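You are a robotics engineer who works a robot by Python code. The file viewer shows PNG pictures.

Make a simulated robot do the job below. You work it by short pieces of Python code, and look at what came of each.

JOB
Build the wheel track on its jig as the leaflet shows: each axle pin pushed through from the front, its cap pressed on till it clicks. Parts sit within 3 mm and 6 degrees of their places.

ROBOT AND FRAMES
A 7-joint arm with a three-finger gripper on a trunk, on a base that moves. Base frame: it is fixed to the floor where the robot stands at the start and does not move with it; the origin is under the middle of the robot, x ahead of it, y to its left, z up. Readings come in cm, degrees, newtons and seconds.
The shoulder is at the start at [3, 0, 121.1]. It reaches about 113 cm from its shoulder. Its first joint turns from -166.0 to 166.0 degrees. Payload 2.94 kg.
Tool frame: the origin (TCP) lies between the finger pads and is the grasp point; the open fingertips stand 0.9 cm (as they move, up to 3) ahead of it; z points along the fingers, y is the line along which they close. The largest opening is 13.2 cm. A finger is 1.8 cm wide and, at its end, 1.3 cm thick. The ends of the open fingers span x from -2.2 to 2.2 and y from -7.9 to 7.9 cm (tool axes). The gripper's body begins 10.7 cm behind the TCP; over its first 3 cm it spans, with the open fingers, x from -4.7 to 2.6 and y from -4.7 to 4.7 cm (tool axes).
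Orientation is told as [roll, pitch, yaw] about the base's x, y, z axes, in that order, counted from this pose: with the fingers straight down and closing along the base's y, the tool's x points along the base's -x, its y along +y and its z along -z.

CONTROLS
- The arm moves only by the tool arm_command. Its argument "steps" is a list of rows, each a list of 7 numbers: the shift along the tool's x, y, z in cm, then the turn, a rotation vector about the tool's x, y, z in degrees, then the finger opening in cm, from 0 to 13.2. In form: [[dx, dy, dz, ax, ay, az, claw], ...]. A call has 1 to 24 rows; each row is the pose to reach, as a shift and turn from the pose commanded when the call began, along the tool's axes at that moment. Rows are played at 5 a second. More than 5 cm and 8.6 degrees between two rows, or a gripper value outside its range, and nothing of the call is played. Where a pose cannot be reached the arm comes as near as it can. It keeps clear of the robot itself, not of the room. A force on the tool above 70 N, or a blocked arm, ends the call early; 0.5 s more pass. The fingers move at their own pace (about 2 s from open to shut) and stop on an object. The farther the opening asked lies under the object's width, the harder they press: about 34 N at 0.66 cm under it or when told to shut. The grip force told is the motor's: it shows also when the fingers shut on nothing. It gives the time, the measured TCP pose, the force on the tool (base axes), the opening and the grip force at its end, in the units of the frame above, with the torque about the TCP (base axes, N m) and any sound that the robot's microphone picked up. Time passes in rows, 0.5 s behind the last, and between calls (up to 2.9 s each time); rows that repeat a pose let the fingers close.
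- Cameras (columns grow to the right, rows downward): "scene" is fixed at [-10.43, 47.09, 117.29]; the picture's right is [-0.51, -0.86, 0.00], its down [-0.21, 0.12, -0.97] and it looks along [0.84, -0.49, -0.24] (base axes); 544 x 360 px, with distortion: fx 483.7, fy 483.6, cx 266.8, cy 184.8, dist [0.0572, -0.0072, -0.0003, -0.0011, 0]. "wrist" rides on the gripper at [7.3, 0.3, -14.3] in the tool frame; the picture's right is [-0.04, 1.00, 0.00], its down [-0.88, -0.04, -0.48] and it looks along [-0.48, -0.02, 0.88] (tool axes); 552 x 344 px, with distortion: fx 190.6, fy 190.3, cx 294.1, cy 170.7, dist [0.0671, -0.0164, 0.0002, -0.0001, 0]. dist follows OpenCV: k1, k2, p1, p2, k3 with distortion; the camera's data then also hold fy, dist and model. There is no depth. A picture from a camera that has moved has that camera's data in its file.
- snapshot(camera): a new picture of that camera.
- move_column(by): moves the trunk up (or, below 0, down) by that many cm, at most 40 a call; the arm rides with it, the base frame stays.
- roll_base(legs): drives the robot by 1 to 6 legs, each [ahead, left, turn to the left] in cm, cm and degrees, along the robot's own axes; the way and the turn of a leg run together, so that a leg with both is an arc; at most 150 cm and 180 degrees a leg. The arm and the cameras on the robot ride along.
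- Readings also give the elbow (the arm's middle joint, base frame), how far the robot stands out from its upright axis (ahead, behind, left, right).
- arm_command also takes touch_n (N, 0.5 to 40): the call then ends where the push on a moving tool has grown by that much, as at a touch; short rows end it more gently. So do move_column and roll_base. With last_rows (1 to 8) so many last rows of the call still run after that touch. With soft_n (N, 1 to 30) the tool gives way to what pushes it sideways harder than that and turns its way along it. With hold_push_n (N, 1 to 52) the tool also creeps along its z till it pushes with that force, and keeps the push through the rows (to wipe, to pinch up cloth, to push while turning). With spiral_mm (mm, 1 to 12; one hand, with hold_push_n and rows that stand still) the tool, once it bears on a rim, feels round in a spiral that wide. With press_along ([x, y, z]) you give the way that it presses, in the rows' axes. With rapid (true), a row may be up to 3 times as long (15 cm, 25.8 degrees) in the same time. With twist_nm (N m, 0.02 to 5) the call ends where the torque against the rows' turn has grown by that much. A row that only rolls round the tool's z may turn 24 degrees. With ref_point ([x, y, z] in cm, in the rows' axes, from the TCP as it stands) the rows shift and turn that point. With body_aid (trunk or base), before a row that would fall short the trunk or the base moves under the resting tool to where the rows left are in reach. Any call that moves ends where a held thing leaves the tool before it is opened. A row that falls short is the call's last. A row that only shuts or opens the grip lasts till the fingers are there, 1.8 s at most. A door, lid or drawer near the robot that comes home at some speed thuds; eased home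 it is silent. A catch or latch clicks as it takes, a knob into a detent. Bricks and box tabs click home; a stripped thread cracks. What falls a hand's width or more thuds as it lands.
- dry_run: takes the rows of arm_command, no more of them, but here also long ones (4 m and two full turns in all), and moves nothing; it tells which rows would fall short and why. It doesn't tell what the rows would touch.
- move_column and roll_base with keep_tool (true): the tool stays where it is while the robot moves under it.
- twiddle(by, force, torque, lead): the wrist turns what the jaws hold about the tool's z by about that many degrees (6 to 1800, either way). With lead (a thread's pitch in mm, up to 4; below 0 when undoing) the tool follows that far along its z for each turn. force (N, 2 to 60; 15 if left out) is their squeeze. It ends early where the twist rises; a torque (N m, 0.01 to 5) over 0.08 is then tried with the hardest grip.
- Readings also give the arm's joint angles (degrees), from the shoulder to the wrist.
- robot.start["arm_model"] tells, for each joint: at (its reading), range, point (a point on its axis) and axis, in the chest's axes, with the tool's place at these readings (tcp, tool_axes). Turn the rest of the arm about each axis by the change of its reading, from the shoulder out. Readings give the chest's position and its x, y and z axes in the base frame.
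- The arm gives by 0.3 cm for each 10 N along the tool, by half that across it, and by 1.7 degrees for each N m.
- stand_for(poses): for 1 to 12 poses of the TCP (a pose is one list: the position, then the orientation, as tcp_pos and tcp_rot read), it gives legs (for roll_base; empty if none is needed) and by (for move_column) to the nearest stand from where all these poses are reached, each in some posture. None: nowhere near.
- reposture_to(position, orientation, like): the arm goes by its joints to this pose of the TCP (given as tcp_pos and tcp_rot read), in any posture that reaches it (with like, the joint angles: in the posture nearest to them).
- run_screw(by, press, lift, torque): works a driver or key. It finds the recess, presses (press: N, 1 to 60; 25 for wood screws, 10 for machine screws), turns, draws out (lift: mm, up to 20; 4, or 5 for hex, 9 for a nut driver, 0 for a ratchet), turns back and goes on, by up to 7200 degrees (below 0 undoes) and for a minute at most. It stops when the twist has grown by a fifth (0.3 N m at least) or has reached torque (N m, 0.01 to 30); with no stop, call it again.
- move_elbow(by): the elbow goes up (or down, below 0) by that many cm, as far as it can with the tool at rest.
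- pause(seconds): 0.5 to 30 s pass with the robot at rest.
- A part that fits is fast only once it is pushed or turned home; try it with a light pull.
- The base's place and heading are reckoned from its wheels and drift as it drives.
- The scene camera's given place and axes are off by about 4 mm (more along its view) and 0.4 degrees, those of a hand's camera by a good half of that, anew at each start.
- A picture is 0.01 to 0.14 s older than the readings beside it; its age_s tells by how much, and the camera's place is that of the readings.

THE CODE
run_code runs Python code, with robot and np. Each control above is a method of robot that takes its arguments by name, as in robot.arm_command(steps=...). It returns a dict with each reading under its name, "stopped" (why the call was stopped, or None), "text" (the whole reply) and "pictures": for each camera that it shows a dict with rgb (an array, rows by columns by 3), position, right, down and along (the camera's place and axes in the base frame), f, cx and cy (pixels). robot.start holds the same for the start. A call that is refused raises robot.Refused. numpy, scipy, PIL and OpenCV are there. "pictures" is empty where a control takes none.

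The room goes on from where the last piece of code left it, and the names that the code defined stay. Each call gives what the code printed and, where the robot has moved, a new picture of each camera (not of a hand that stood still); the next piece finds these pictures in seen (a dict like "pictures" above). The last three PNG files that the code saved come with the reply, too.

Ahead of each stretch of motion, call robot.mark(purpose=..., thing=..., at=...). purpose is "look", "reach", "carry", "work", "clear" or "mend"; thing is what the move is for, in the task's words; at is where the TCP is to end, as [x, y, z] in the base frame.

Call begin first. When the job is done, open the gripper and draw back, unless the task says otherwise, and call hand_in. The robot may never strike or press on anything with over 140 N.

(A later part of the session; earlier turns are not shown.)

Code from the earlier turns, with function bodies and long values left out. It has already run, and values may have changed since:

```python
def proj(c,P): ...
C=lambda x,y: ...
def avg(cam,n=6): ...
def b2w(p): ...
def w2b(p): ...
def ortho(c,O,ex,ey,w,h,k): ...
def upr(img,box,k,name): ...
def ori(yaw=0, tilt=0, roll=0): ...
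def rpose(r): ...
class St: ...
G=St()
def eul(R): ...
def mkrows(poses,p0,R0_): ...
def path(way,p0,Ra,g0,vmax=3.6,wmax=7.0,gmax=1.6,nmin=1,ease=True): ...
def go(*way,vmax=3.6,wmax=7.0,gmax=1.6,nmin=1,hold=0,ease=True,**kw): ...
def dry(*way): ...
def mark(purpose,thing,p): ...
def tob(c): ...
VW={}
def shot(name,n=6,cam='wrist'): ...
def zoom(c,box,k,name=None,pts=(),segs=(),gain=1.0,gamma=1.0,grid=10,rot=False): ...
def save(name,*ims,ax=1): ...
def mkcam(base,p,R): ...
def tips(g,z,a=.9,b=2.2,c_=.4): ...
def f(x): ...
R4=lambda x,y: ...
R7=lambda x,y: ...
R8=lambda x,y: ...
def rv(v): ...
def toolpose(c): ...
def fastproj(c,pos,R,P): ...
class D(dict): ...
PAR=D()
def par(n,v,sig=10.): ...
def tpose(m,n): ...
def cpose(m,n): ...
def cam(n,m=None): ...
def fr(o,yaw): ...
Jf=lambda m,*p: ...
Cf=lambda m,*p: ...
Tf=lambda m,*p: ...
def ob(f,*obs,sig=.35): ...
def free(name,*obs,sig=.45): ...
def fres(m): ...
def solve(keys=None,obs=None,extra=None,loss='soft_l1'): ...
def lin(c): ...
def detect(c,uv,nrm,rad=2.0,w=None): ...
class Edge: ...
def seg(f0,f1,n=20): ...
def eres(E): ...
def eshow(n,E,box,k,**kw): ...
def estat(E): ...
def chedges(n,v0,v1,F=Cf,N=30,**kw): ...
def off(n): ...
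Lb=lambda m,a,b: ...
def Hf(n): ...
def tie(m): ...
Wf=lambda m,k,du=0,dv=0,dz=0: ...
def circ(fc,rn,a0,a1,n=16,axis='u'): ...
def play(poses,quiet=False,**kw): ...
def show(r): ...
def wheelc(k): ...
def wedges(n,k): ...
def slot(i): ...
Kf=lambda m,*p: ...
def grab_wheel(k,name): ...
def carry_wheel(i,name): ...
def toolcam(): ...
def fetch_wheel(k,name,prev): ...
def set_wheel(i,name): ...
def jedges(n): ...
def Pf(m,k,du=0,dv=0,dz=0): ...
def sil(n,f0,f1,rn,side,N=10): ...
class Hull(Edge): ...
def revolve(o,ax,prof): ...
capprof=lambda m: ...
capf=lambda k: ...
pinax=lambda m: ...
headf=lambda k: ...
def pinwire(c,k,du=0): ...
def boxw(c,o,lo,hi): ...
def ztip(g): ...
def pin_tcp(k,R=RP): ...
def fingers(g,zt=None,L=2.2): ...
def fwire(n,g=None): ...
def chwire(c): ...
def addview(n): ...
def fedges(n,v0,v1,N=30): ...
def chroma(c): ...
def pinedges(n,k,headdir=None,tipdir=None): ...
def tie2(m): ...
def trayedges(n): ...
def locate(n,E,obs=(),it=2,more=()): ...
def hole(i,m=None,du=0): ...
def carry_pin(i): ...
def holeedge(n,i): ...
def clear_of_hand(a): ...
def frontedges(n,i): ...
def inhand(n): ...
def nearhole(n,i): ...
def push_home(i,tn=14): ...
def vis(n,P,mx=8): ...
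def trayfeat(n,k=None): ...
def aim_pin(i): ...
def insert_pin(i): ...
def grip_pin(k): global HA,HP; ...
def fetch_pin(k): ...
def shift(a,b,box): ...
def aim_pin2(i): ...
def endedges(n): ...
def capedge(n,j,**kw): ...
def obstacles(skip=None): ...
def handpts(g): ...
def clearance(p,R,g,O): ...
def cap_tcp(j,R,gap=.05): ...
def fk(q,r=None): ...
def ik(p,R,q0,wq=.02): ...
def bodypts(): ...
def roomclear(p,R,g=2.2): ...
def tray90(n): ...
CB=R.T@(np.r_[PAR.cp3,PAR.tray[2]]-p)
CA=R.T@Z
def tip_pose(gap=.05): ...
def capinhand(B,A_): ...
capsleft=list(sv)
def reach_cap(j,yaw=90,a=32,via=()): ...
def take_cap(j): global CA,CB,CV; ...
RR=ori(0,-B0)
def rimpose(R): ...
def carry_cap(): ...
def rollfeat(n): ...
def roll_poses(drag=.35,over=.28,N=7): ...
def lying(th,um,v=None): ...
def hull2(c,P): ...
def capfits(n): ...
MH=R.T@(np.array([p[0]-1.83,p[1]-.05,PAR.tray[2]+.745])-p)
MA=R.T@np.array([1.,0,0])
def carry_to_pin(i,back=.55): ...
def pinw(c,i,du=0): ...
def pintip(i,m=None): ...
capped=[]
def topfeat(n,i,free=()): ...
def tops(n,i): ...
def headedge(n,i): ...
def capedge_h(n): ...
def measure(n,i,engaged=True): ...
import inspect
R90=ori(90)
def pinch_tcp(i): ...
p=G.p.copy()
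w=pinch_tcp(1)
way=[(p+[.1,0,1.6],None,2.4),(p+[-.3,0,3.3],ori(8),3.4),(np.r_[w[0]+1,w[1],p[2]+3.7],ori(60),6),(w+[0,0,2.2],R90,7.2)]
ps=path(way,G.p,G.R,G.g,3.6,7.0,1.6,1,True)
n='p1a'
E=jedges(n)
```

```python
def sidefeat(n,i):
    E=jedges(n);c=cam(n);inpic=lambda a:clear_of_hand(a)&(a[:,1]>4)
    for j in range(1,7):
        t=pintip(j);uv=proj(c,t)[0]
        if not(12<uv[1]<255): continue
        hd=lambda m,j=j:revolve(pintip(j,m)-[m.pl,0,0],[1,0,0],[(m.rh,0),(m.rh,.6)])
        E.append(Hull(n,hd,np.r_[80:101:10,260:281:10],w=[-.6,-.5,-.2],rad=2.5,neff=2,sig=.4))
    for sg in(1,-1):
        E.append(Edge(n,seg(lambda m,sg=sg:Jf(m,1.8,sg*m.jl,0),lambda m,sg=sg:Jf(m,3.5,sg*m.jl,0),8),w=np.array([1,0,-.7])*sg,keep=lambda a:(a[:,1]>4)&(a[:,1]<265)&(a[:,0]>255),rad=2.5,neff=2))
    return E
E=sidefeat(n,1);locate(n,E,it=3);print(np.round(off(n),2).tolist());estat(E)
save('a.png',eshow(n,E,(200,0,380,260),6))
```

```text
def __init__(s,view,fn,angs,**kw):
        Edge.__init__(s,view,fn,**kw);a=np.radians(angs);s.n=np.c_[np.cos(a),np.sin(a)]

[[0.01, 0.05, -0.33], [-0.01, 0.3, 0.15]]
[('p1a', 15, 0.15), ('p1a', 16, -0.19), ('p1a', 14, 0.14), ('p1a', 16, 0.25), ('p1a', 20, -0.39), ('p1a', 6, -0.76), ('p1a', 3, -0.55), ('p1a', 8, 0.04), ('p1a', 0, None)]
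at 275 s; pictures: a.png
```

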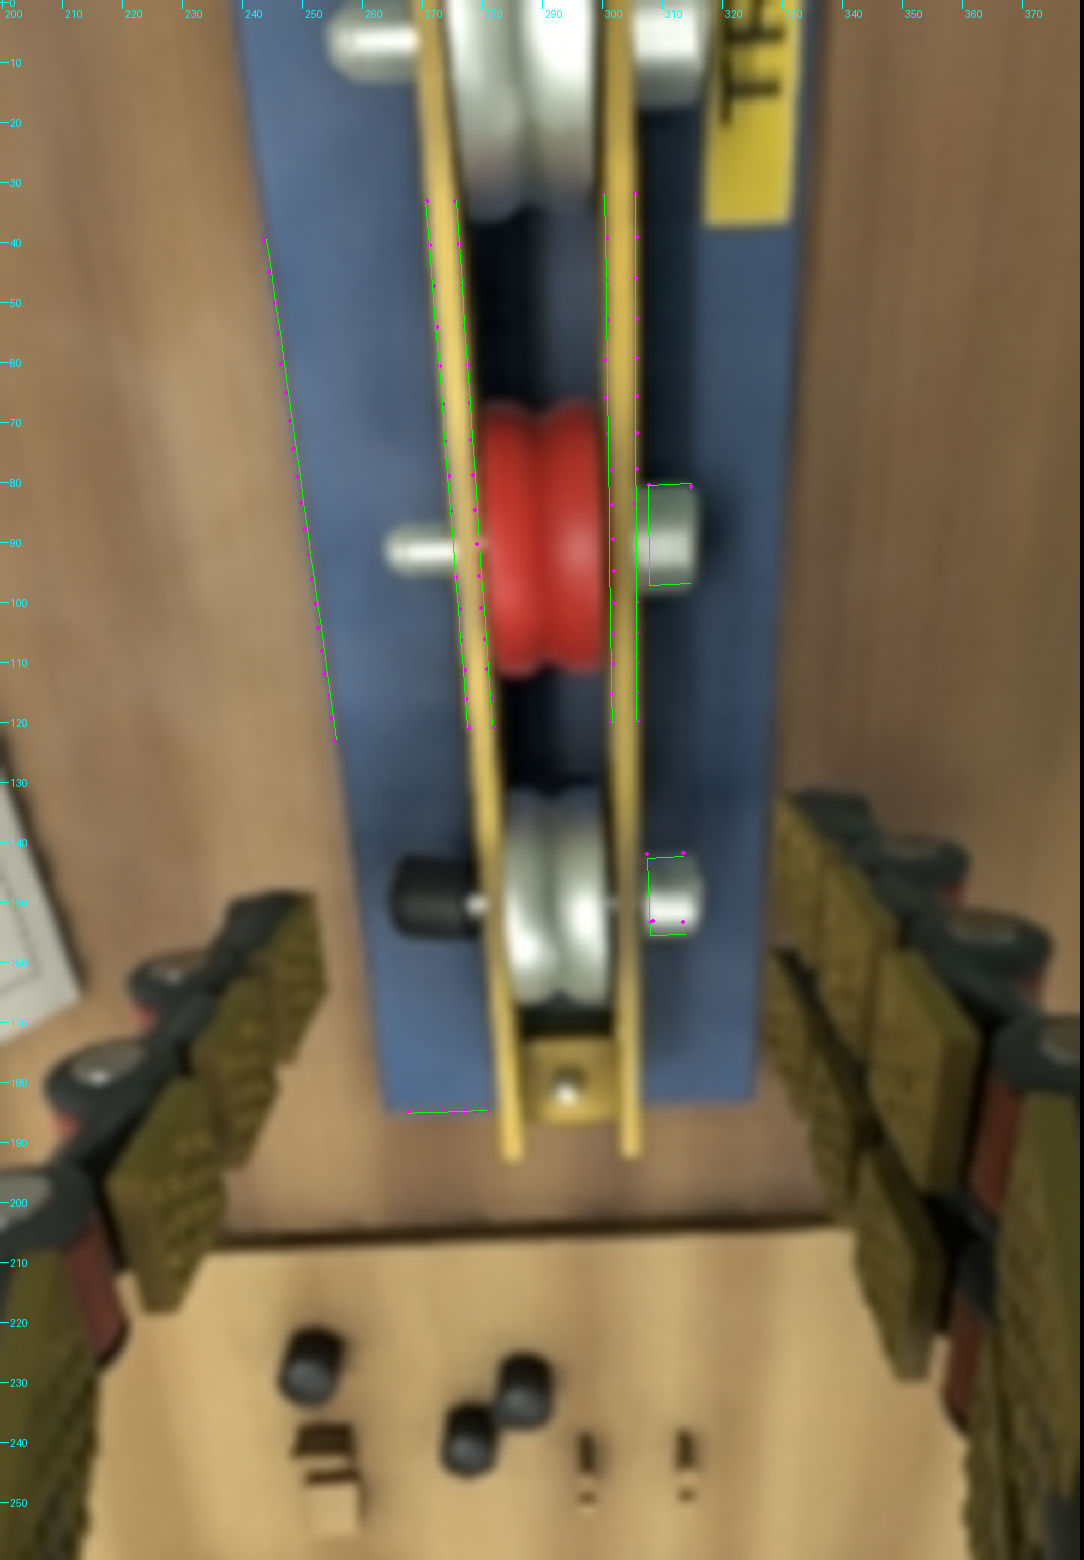

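```python
G.off=np.array([0,0.02,-.22])
r=go((w-G.off,R90,6.5),vmax=1.0,touch_n=4)
if not r['stopped']:
    n='p1b';shot(n,4)
    mark('work','cap',w)
    r=go((None,None,3.8),gmax=.4,hold=2,ease=False)
    n2='p1c';shot(n2,6)
    save('b.png',zoom(VW[n],(240,115,345,185),9,gamma=.7),zoom(VW[n2],(240,115,345,185),9,gamma=.7))
```

```text
t 275.9 p [ 75.75 -36.33  86.  ] cmd [ 75.84 -36.34  86.16] e [-0.2  0.1 90.2] F [0.6 0.  0.2] T [ 0.02 -0.02 -0.01] open 6.42 gf 0.1 stop 
t 287.7 p [ 75.75 -36.37  85.99] cmd [ 75.84 -36.34  86.16] e [ 0.2  0.1 90.2] F [0.4 1.  0.6] T [ 0.03 -0.03  0.01] open 4.86 gf 32.8 stop 
   | mean force: [0.41, 0.28, 0.38]
   | heard: snap
at 288 s; pictures: scene, wrist, b.png
```

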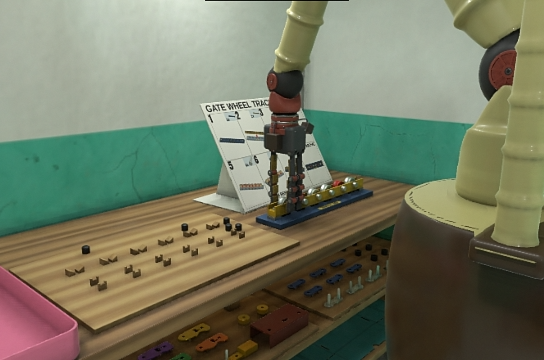

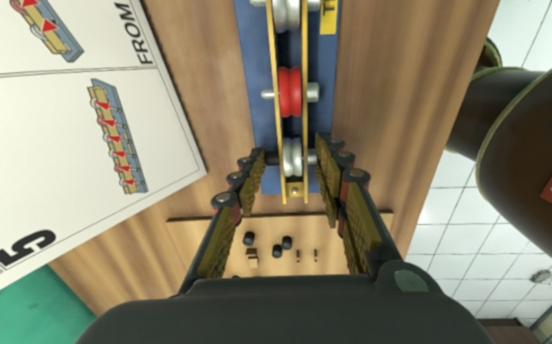

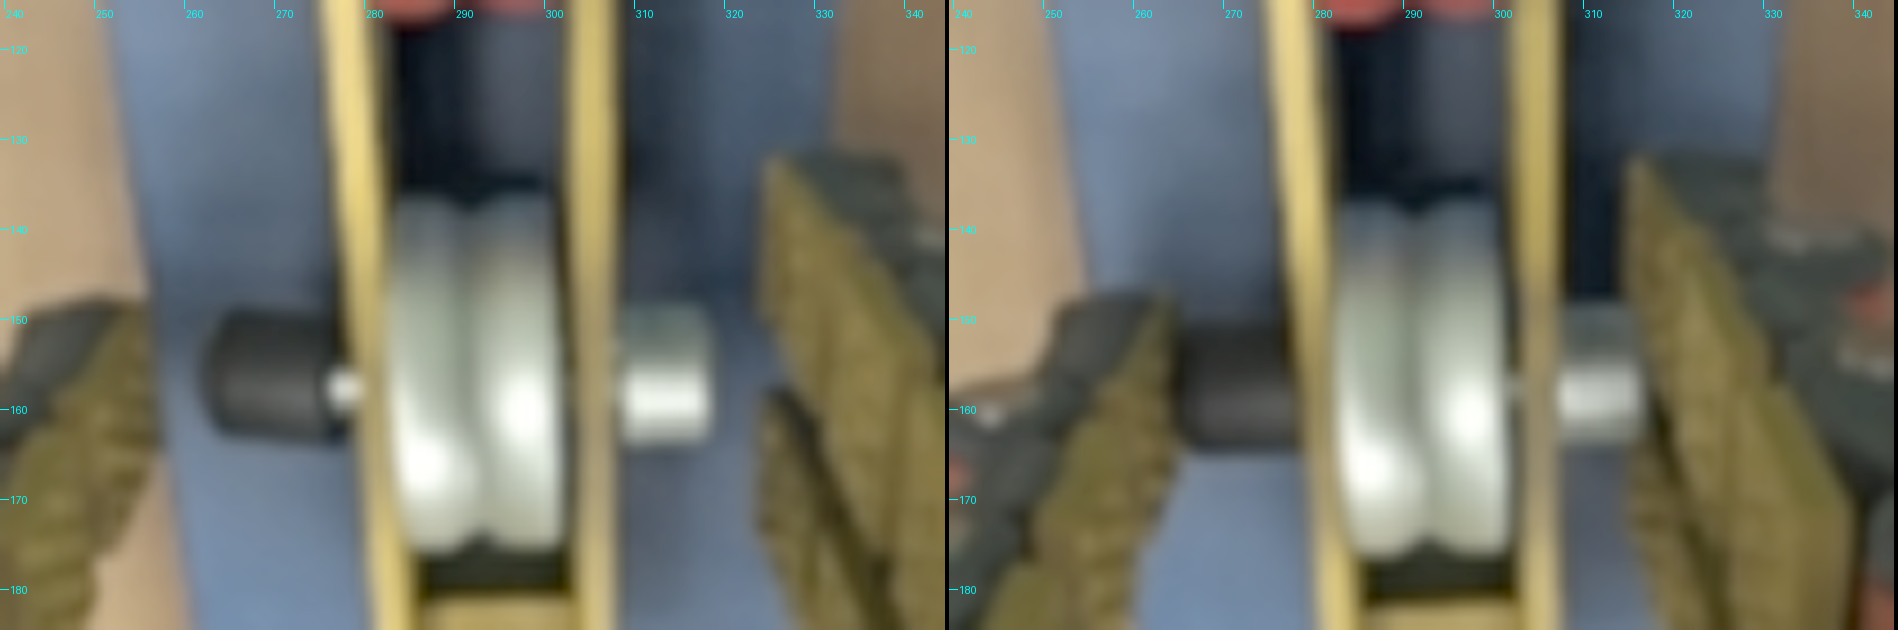

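```python
capped.append(1) if 1 not in capped else None
print(capped,capsleft)
R=ori(90,32);print(R.round(2))
for j in capsleft: print(j,PAR['cp%d'%j].round(2),cap_tcp(j,R).round(2),clearance(cap_tcp(j,R),R,2.0,obstacles(j)))
```

```text
[1] [2, 3, 4, 5, 6]
[[-0.   -1.    0.  ]
 [-0.85  0.    0.53]
 [-0.53  0.   -0.85]]
2 [ 77.02 -22.25] [ 76.97 -23.15  84.54] 0.0
3 [ 78.49 -20.68] [ 78.44 -21.57  84.54] 0.0
4 [ 82.13 -23.38] [ 82.08 -24.27  84.54] 0.733652234934513
5 [89.27  6.93] [89.22  6.04 84.54] 3.2640431534651597
6 [ 85.62 -14.11] [ 85.57 -15.    84.54] 0.39259631377953497
at 288 s; pictures: none, as the robot has not moved
```

```python
p=G.p.copy();mark('clear','cap',p+[0,0,3.4])
r=go((None,None,6.2),gmax=5,quiet=True)
shot('p1d',6)
G.off=np.array([.05,-.1,-.08])
reach_cap(4,via=[(p+[0,0,2.2],None,6.2),(p+[.5,1.3,3.7],ori(90,4),5.6),([80.3,-28.2,89.0],ori(90,22),3.0)])
show(G.r)
save('b.png',zoom(VW['p1d'],(240,115,345,185),12,gamma=.7))
```

```text
[('k4_79', 31, -0.15), ('k4_79', 22, 0.18), ('k4_79', 29, -0.13), ('k4_79', 24, -0.13), ('k4_79', 24, 0.01)]
off [[0.08, -0.09, -0.14], [0.16, 0.07, 0.14]] [9.4, 44.2, 4.4, 102.9, 47.8, 45.2, -139.1]
t 291.2 p [ 82.14 -24.02  86.4 ] cmd [ 82.03 -24.17  86.37] e [  0.1 -32.1  90.2] F [0.8 0.1 0.8] T [0.   0.   0.01] open 2.04 gf 0.1 stop
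at 291 s; pictures: scene, wrist, a.png, b.png
```

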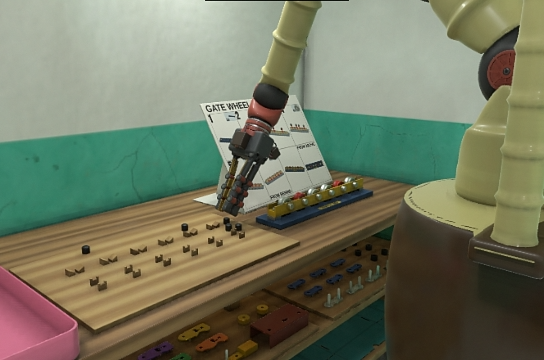

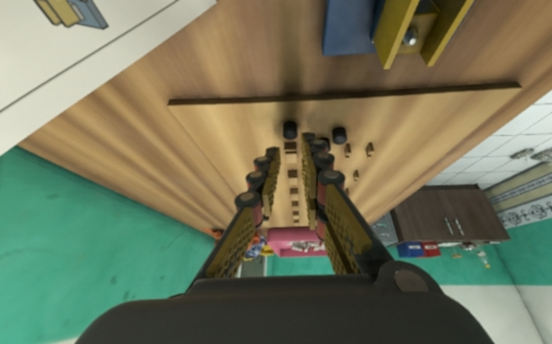

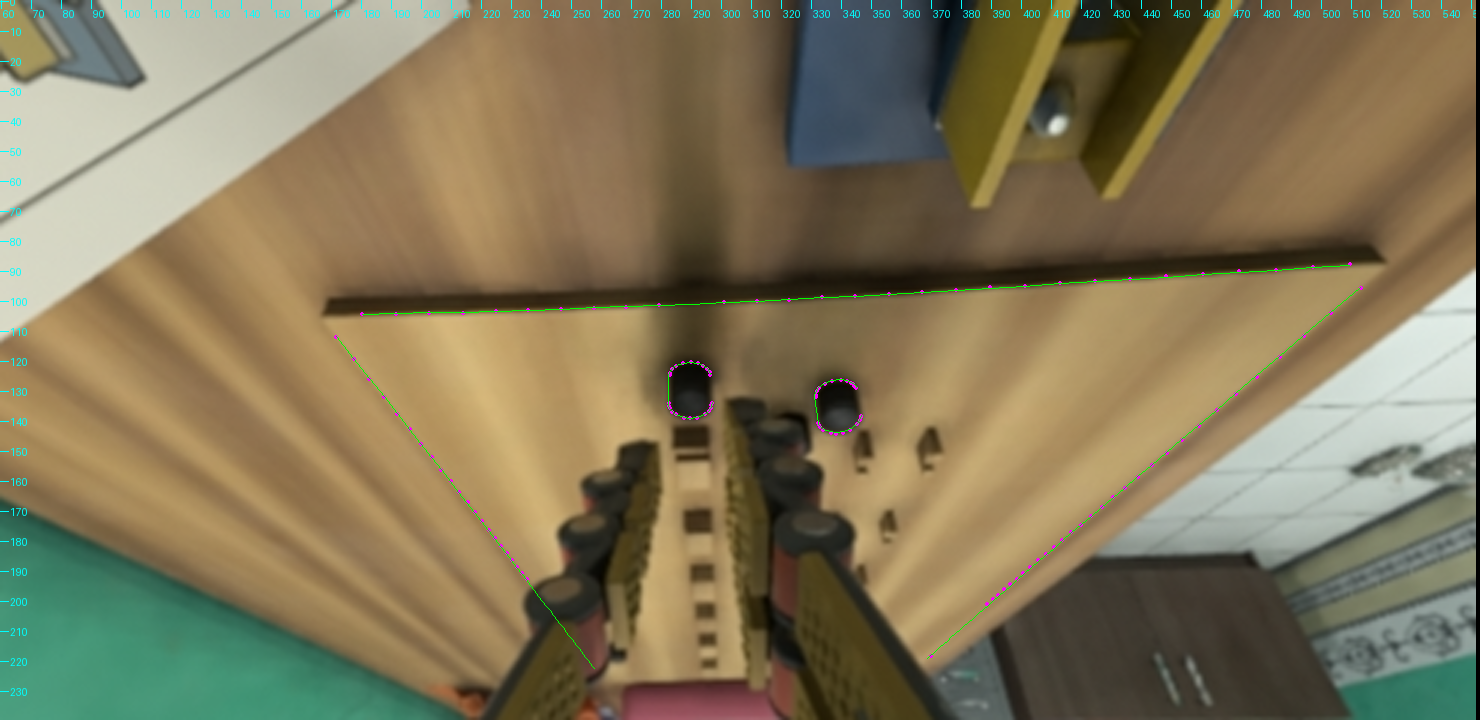

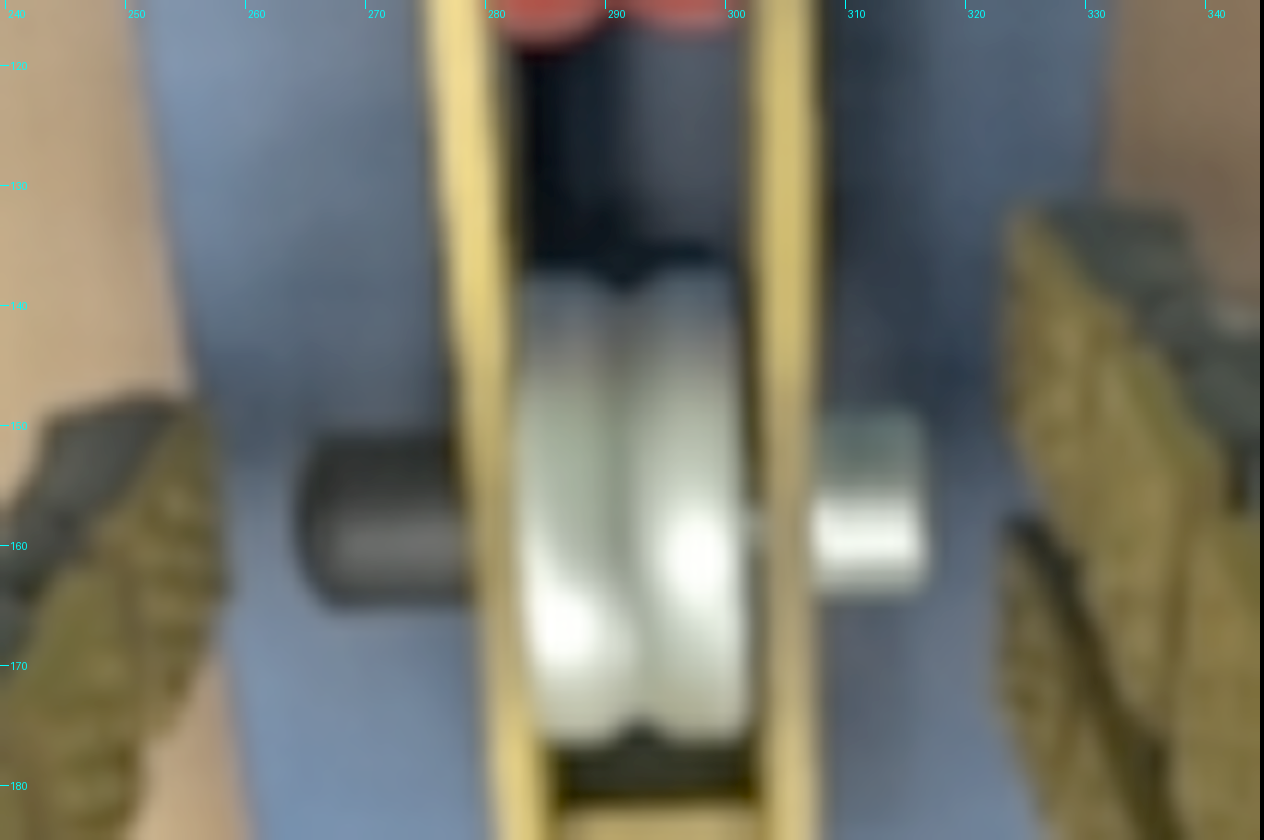

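```python
r=take_cap(4)
```

```text
t 292.8 p [ 82.02 -24.19  84.47] cmd [ 81.99 -24.16  84.55] e [  0.  -32.2  90.1] F [ 0.9 -0.6  1.7] T [-0.01  0.02  0.01] open 1.99 gf 0.1 stop 
base [ 1.24 -0.06  3.71] pivot [ 0.67 -0.06  2.79] [ 0.06 -0.12 -0.15]
t 294.2 p [ 81.98 -24.2   84.43] cmd [ 81.99 -24.16  84.55] e [  0.3 -32.2  90. ] F [0.2 1.2 2.6] T [ 0.06 -0.01 -0.01] open 1.48 gf 18.7 stop 
   | mean force: [-0.09, 0.11, 1.78]
at 294 s; pictures: scene, wrist, b.png
```

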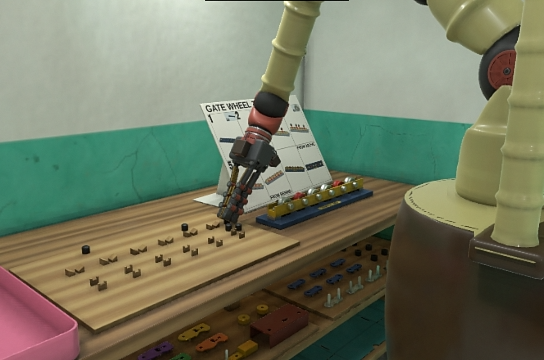

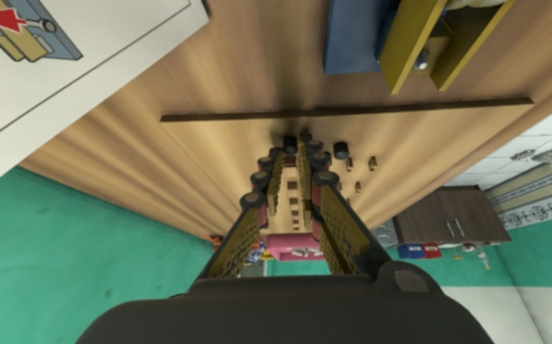

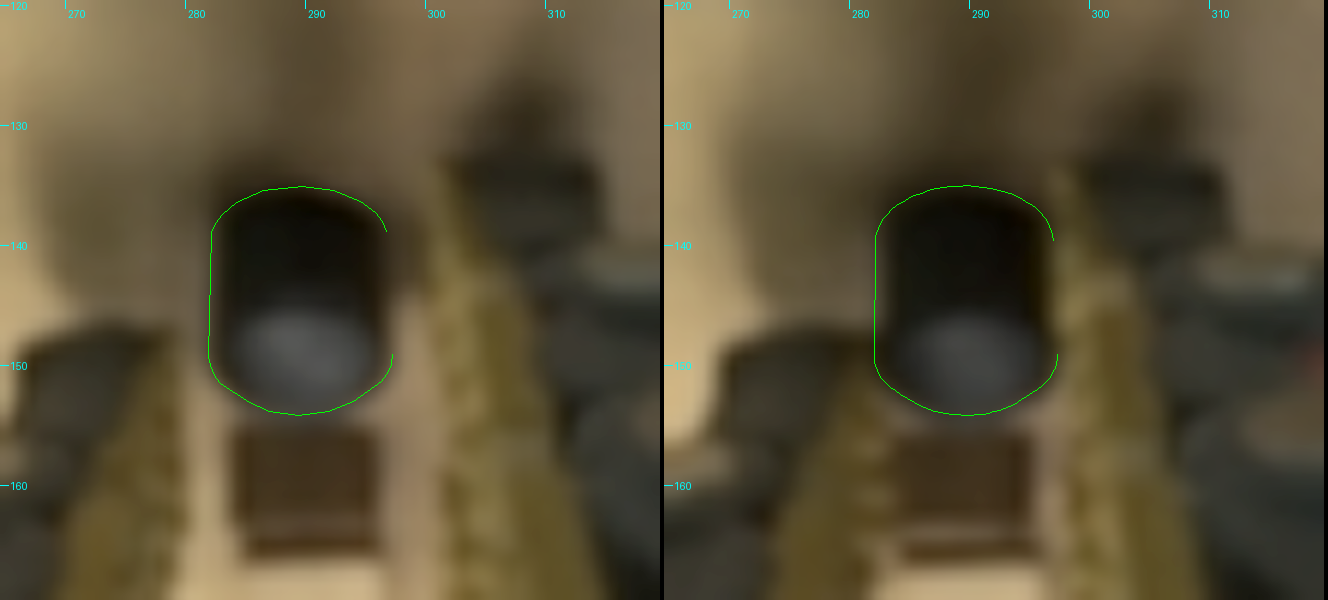

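```python
r=carry_cap();assert 'out of reach' not in r['text']
n='r4';shot(n,4);addview(n);E=rollfeat(n);E.pop(4);locate(n,E,it=3);estat(E);print(np.round(off(n),2).tolist(),r['joint angles'])
save('a.png',eshow(n,E,(0,0,552,240),3))
save('b.png',zoom(VW[n],(265,120,320,170),12,gamma=.8,segs=[capinhand(CB,CA)]))
```

```text
t 298.1 p [ 87.38 -22.17  85.23] cmd [ 87.45 -22.25  85.36] e [ 0.2 14.9  0.2] F [ 0.8 -0.   0.1] T [ 0.04 -0.   -0.02] open 1.48 gf 18.9 stop 
[('r4', 20, 0.1), ('r4', 20, -0.35), ('r4', 16, 0.05), ('r4', 12, 0.04), ('r4', 24, 0.14)]
[[0.03, 0.03, -0.06], [-0.0, -0.0, 0.18]] [-5.3, 56.0, -3.5, 84.3, 1.7, 57.7, 4.0]
at 298 s; pictures: scene, wrist, a.png, b.png
```

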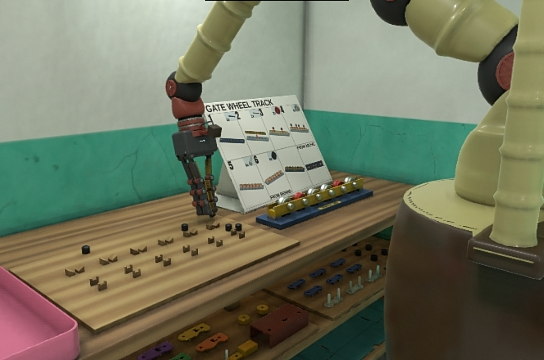

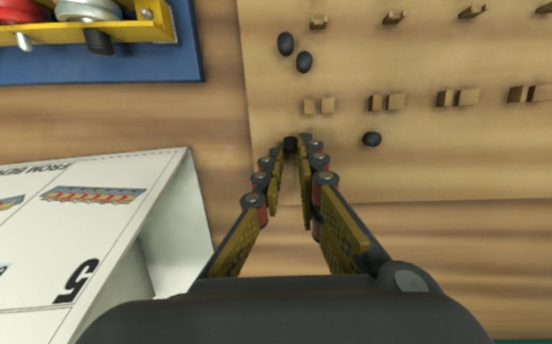

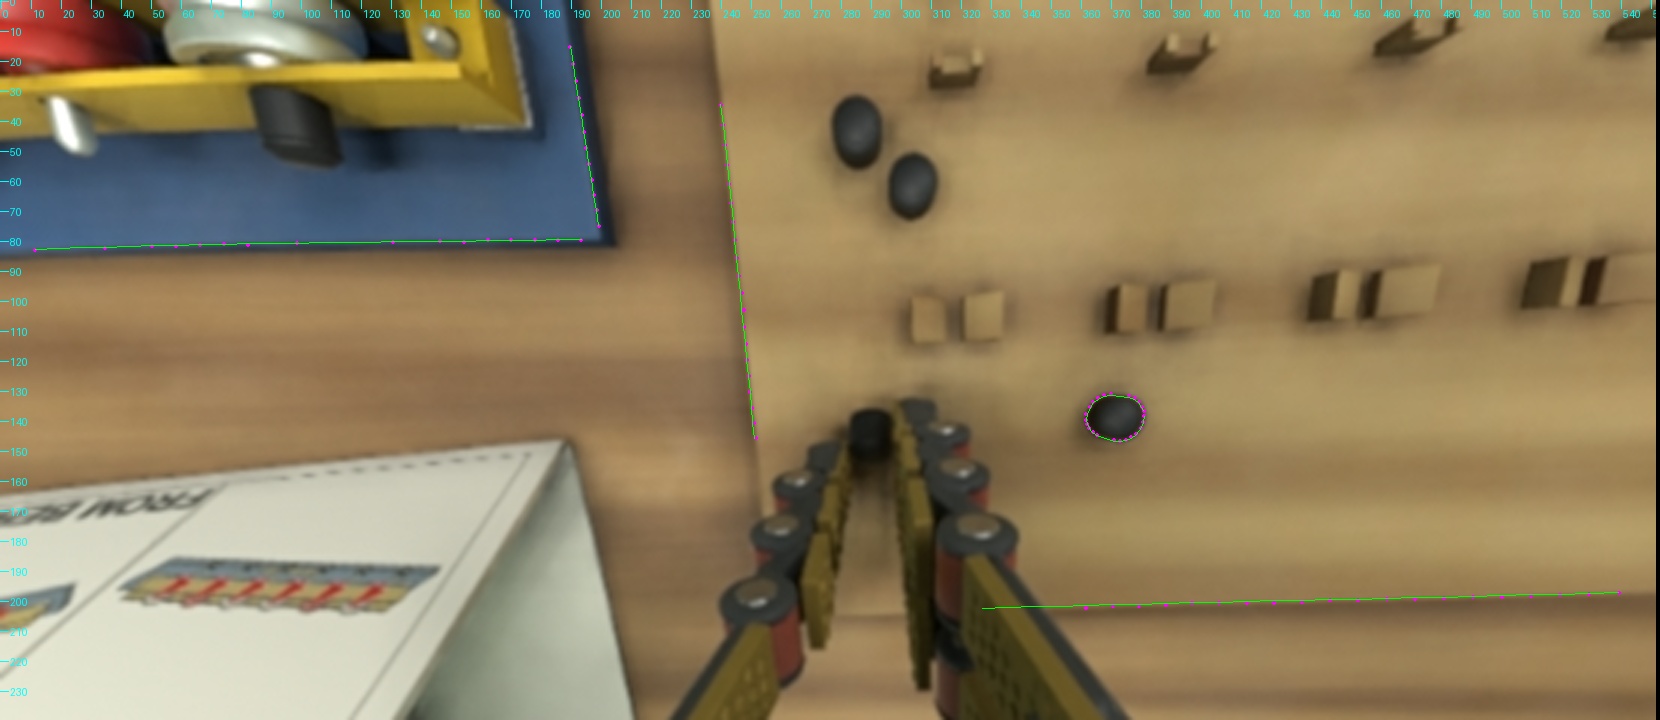

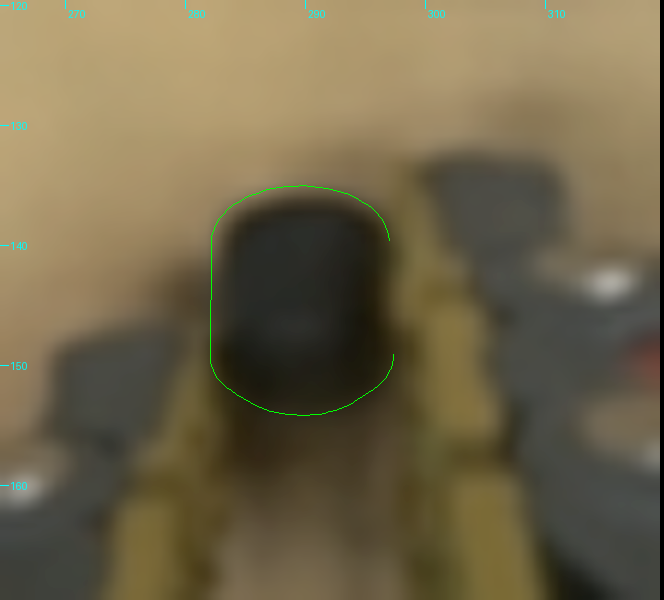

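```python
def roll_cap(n):
    global MH
    G.off=off(n)[0];t=rimpose(RR)-G.off;mark('work','cap',t+G.off)
    r=go((t+[0,0,-.3],None,None),vmax=.25,touch_n=2);print('touch dz',(G.p-t).round(2))
    assert r['stopped']
    th0,ps=roll_poses(drag=.2,over=.3);r=play(ps+[ps[-1]],touch_n=16)
    m=n+'f';shot(m,4);addview(m);E=rollfeat(m);E.pop(4);locate(m,E,it=3);p,R=tpose(PAR,m)
    MH=R.T@(np.array([p[0]-1.83,p[1]-.05,PAR.tray[2]+.745])-p);print('th0',round(th0,1),'MH',MH.round(2),'off',np.round(off(m),2).tolist())
    save('b.png',zoom(VW[m],(265,120,320,170),12,gamma=.8,segs=[capinhand(MH,MA)]),zoom(VW['s0'],(265,120,320,170),12,gamma=.8,segs=[capinhand(MH,MA)]))
    return r
print(MH,MA)
r=roll_cap('r4')
```

```text
[ 1.80735835 -0.02905553  2.67523346] [-0.99996177 -0.00200438 -0.00851103]
t 299.9 p [ 87.42 -22.18  84.41] cmd [ 87.43 -22.27  84.47] e [ 0.1 15.   0.1] F [0.2 1.1 0.1] T [-0.01  0.    0.  ] open 1.48 gf 18.6 stop stopped in row 6: the force on the tool changed by as much a
touch dz [ 0.01  0.01 -0.  ]
t 301.8 p [ 87.52 -22.34  83.94] cmd [ 87.72 -22.27  83.91] e [0.  0.3 0.1] F [-2.3  1.5  3.6] T [ 0.01  0.1  -0.01] open 1.48 gf 18.3 stop 
th0 47.3 MH [ 1.81 -0.04  2.61] off [[-0.08, 0.12, 0.05], [-0.24, 0.45, 0.03]]
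at 302 s; pictures: scene, wrist, b.png
```

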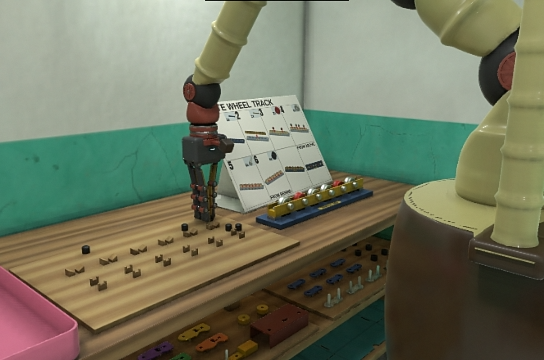

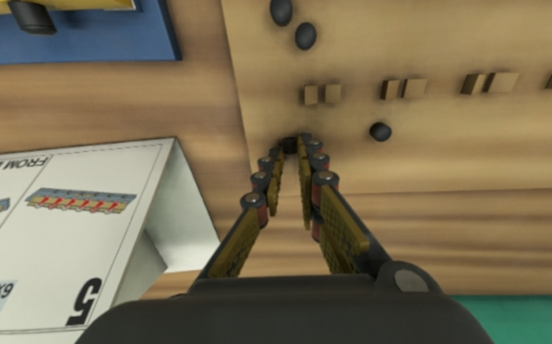

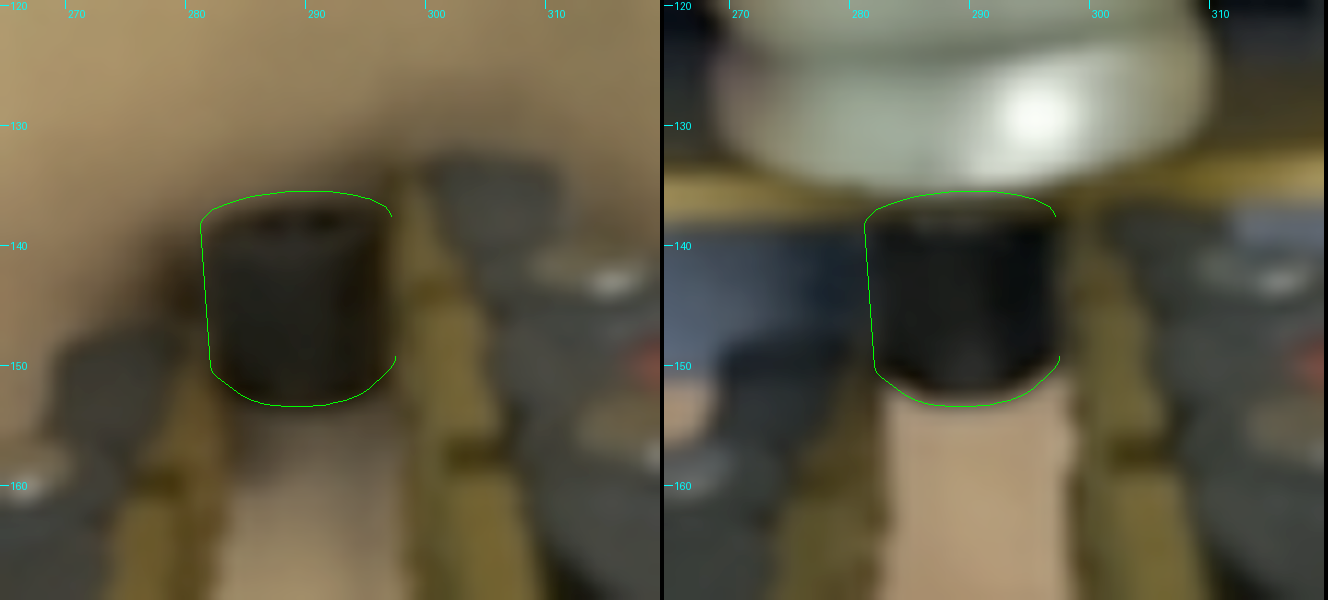

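```python
print(list(VW)[-22:])
G.off=np.array([.03,0,0])
r=carry_to_pin(2);assert 'out of reach' not in r['text']
n='m2a';shot(n,6);addview(n);d,E=measure(n,2,engaged=False)
save('a.png',eshow(n,E,(0,40,552,220),3))
save('b.png',zoom(VW[n],(260,80,320,165),12,gamma=.8,segs=[capinhand(MH,MA)]))
```

```text
['k1_60bc', 'r1', 'r1b', 'r1c', 's10', 'r1d', 't1', 's11', 't1b', 't1c', 's0', 's0s', 'm1z', 'm1o', 'p1a', 'p1b', 'p1c', 'k4_79', 'k4_79b', 'k4_79bc', 'r4', 'r4f']
t 304.5 p [ 80.16 -41.89  86.24] cmd [ 80.17 -41.89  86.33] e [-0.1  0.1  0.2] F [-0.7 -0.4 -1.1] T [ 0.01  0.03 -0.02] open 1.48 gf 18.0 stop 
m2a off [[-0.04, -0.06, -0.06], [-0.44, 0.23, -0.01]] pin shift [-0.063  0.012] cap shift [-0.074 -0.001] mouth-tip [ 0.608 -0.091 -0.051]
at 305 s; pictures: scene, wrist, a.png, b.png
```

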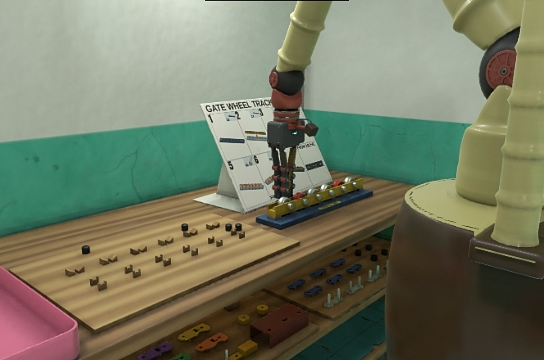

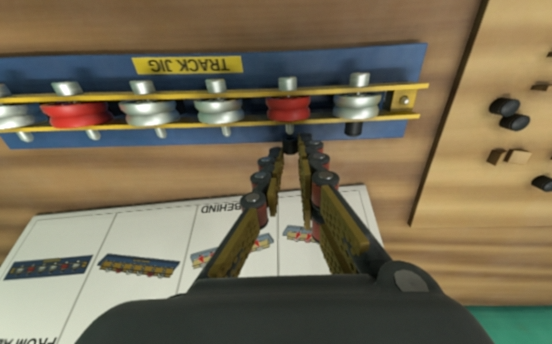

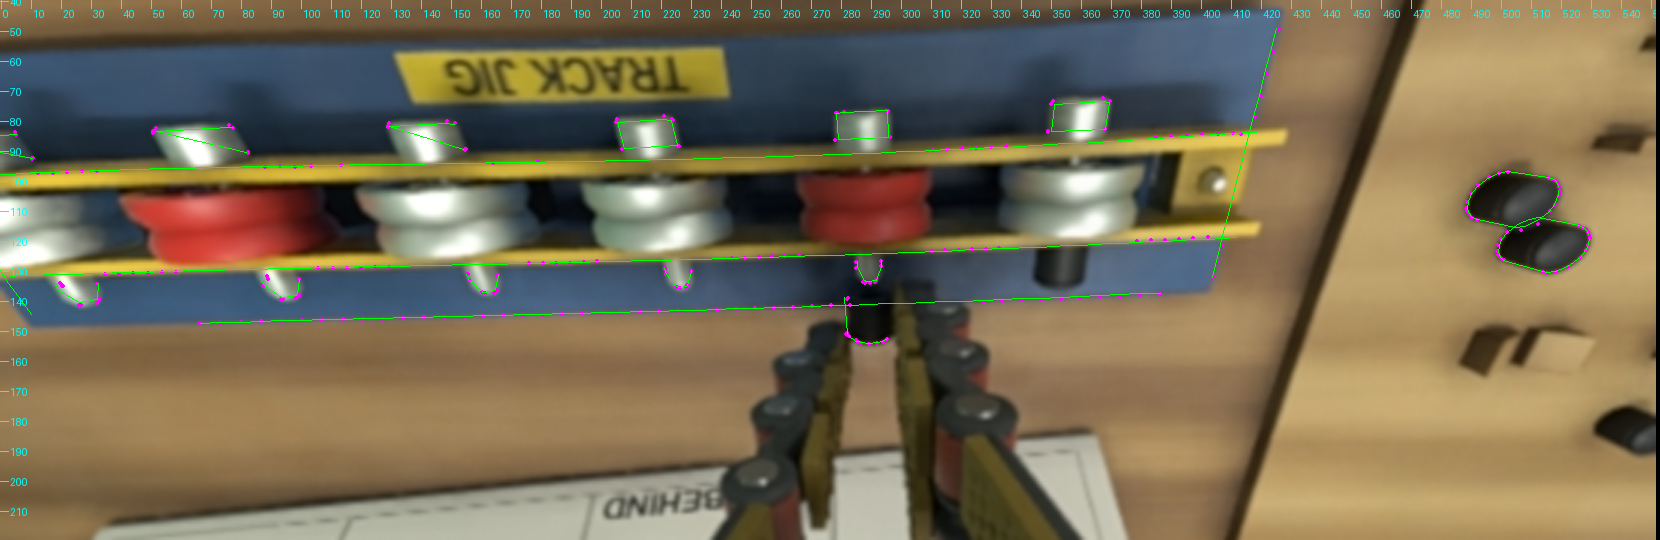

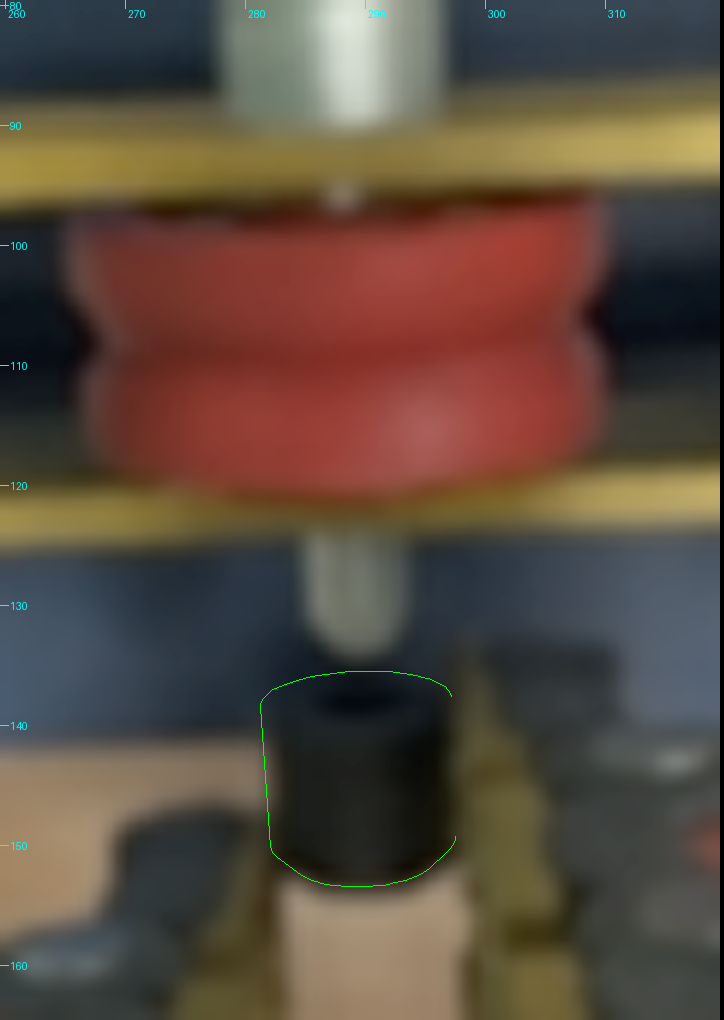

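```python
for m in ['r1b','r1c','r1d','r4f','t1','t1b','t1c','m1z','m2a']:
    try: print(m,VW[m]['cmd'][0].round(2),'read',VW[m]['tcp'].round(2),'fit',tpose(PAR,m)[0].round(2),np.round(off(m),2).tolist())
    except Exception as e: print(m,VW[m]['cmd'][0].round(2),e)
print(pintip(1),pintip(2))
save('b.png',*[zoom(VW[m],(270,120,310,160),14,gamma=.6) for m in('t1','m2a')])
```

```text
r1b [ 87.4  -22.24  84.51] read [ 87.43 -22.19  84.51] fit [ 87.48 -22.18  84.44] [[0.08, 0.06, -0.07], [-0.06, 0.0, 0.1]]
r1c [ 87.69 -22.24  83.94] read [ 87.63 -22.22  84.  ] fit [ 87.62 -22.21  84.04] [[-0.07, 0.02, 0.1], [-0.43, 0.42, 0.11]]
r1d [ 87.74 -22.24  83.69] read [ 87.75 -22.27  84.01] fit [ 87.7  -22.22  84.01] [[-0.04, 0.02, 0.32], [-0.37, 0.49, 0.11]]
r4f [ 87.72 -22.27  83.91] read [ 87.52 -22.34  83.94] fit [ 87.64 -22.15  83.95] [[-0.08, 0.12, 0.05], [-0.24, 0.45, 0.03]]
t1 [ 80.11 -36.3   86.4 ] read [ 80.32 -36.33  86.28] fit [ 80.14 -36.34  86.37] [[0.02, -0.05, -0.03], [-0.48, 0.14, 0.03]]
t1b [ 79.23 -36.3   86.44] read [ 79.33 -36.42  86.41] fit [ 79.19 -36.4   86.46] [[-0.04, -0.1, 0.02], [-0.38, 0.04, 0.05]]
t1c [ 79.03 -36.38  86.42] read [ 79.06 -36.45  86.46] fit [ 78.99 -36.45  86.38] [[-0.04, -0.07, -0.04], [-0.38, 0.07, 0.04]]
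m1z [ 78.99 -36.38  86.42] read [ 79.02 -36.44  86.44] fit [ 78.94 -36.43  86.43] [[-0.06, -0.05, 0.01], [-0.39, 0.1, 0.07]]
m2a [ 80.17 -41.89  86.33] read [ 80.16 -41.89  86.24] fit [ 80.13 -41.95  86.27] [[-0.04, -0.06, -0.06], [-0.44, 0.23, -0.01]]
[ 77.84646182 -36.3275913   83.71367553] [ 77.84280482 -41.92759302  83.71367553]
at 305 s; pictures: b.png
```

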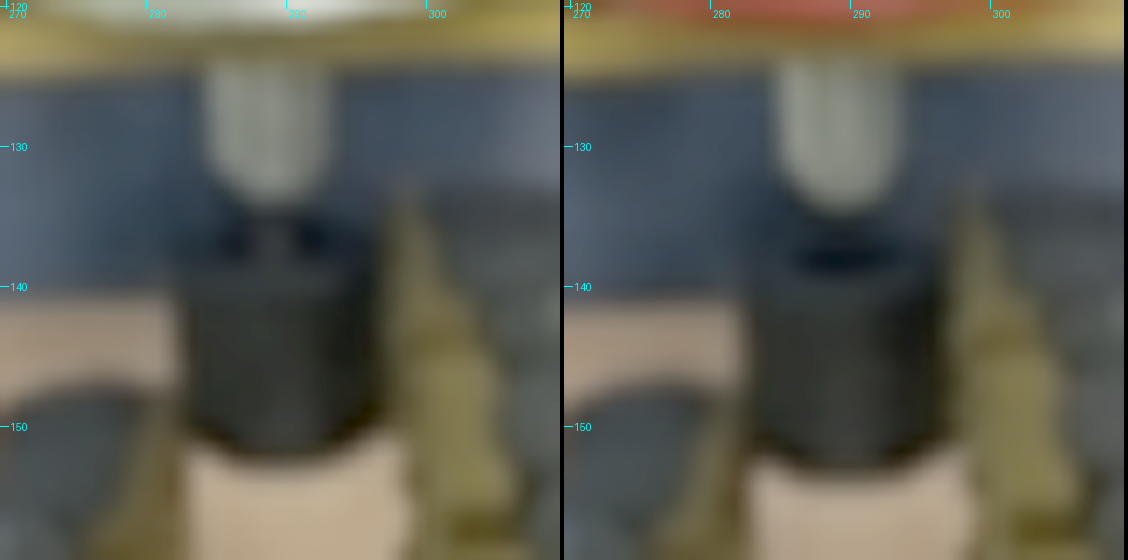

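```python
def slide(i,du,dv=0,dz=0,tag='b',vm=.13):
    p=G.p.copy();mark('work','cap',p+[du,dv,dz])
    way=[(p+[du,dv,dz],None,None)]
    if du<-.6: way=[(p+[-.35,dv,dz],None,None)]+way
    r=go(*way,vmax=vm,touch_n=3,ease=False)
    n='m%d%s'%(i,tag);shot(n,6);addview(n);d,E=measure(n,i)
    save('b.png',zoom(VW[n],(260,80,320,165),10,gamma=.7))
    return d
d=slide(2,-.92,0,.03)
```

```text
t 306.4 p [ 79.35 -41.84  86.38] cmd [ 79.25 -41.89  86.36] e [-0.1  0.1  0.2] F [-0.2 -1.1  0.3] T [-0.02  0.01 -0.01] open 1.48 gf 17.6 stop 
m2b off [[0.04, 0.01, -0.01], [-0.31, 0.21, 0.0]] pin shift [-0.055 -0.027] cap shift [-0.077 -0.002] mouth-tip [-0.232  0.017  0.029]
at 306 s; pictures: scene, wrist, b.png
```

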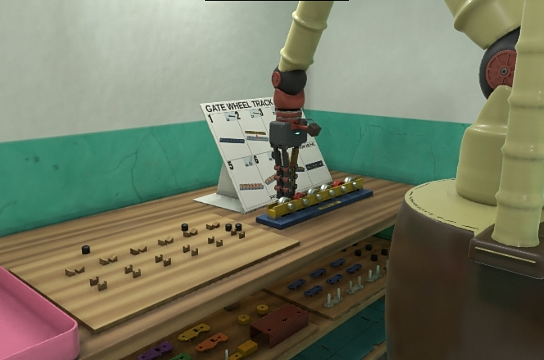

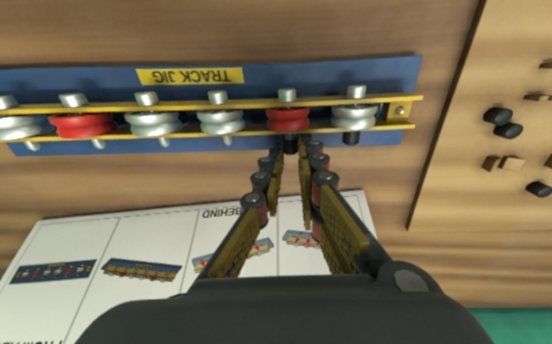

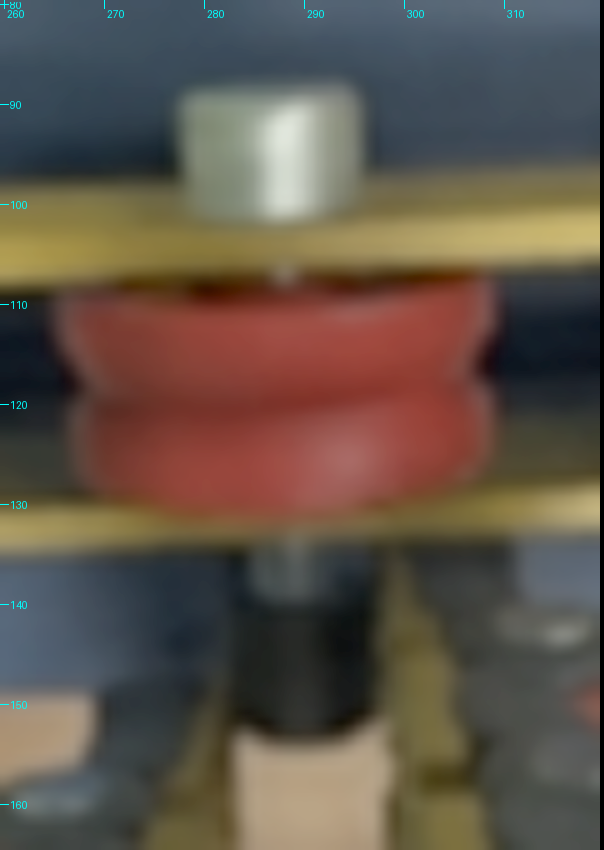

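```python
p=G.p.copy();mark('work','cap',p+[-.3,-.06,0])
r=go((p+[-.06,-.06,0],None,None),(p+[-.5,-.06,0],None,None),vmax=.08,touch_n=3,ease=False)
n='m2c';shot(n,6);addview(n);d,E=measure(n,2)
save('b.png',zoom(VW[n],(260,80,320,165),10,gamma=.7))
```

```text
t 308.4 p [ 79.02 -41.87  86.44] cmd [ 78.99 -41.95  86.36] e [-0.1  0.   0.2] F [ 1.2  0.3 -1.7] T [ 0.   -0.03 -0.01] open 1.48 gf 18.3 stop stopped in row 7: the force on the tool changed by as much a
m2c off [[-0.05, 0.01, 0.08], [-0.32, 0.07, -0.03]] pin shift [-0.062 -0.049] cap shift [-0.076  0.   ] mouth-tip [-0.577 -0.01   0.113]
at 308 s; pictures: scene, wrist, b.png
```

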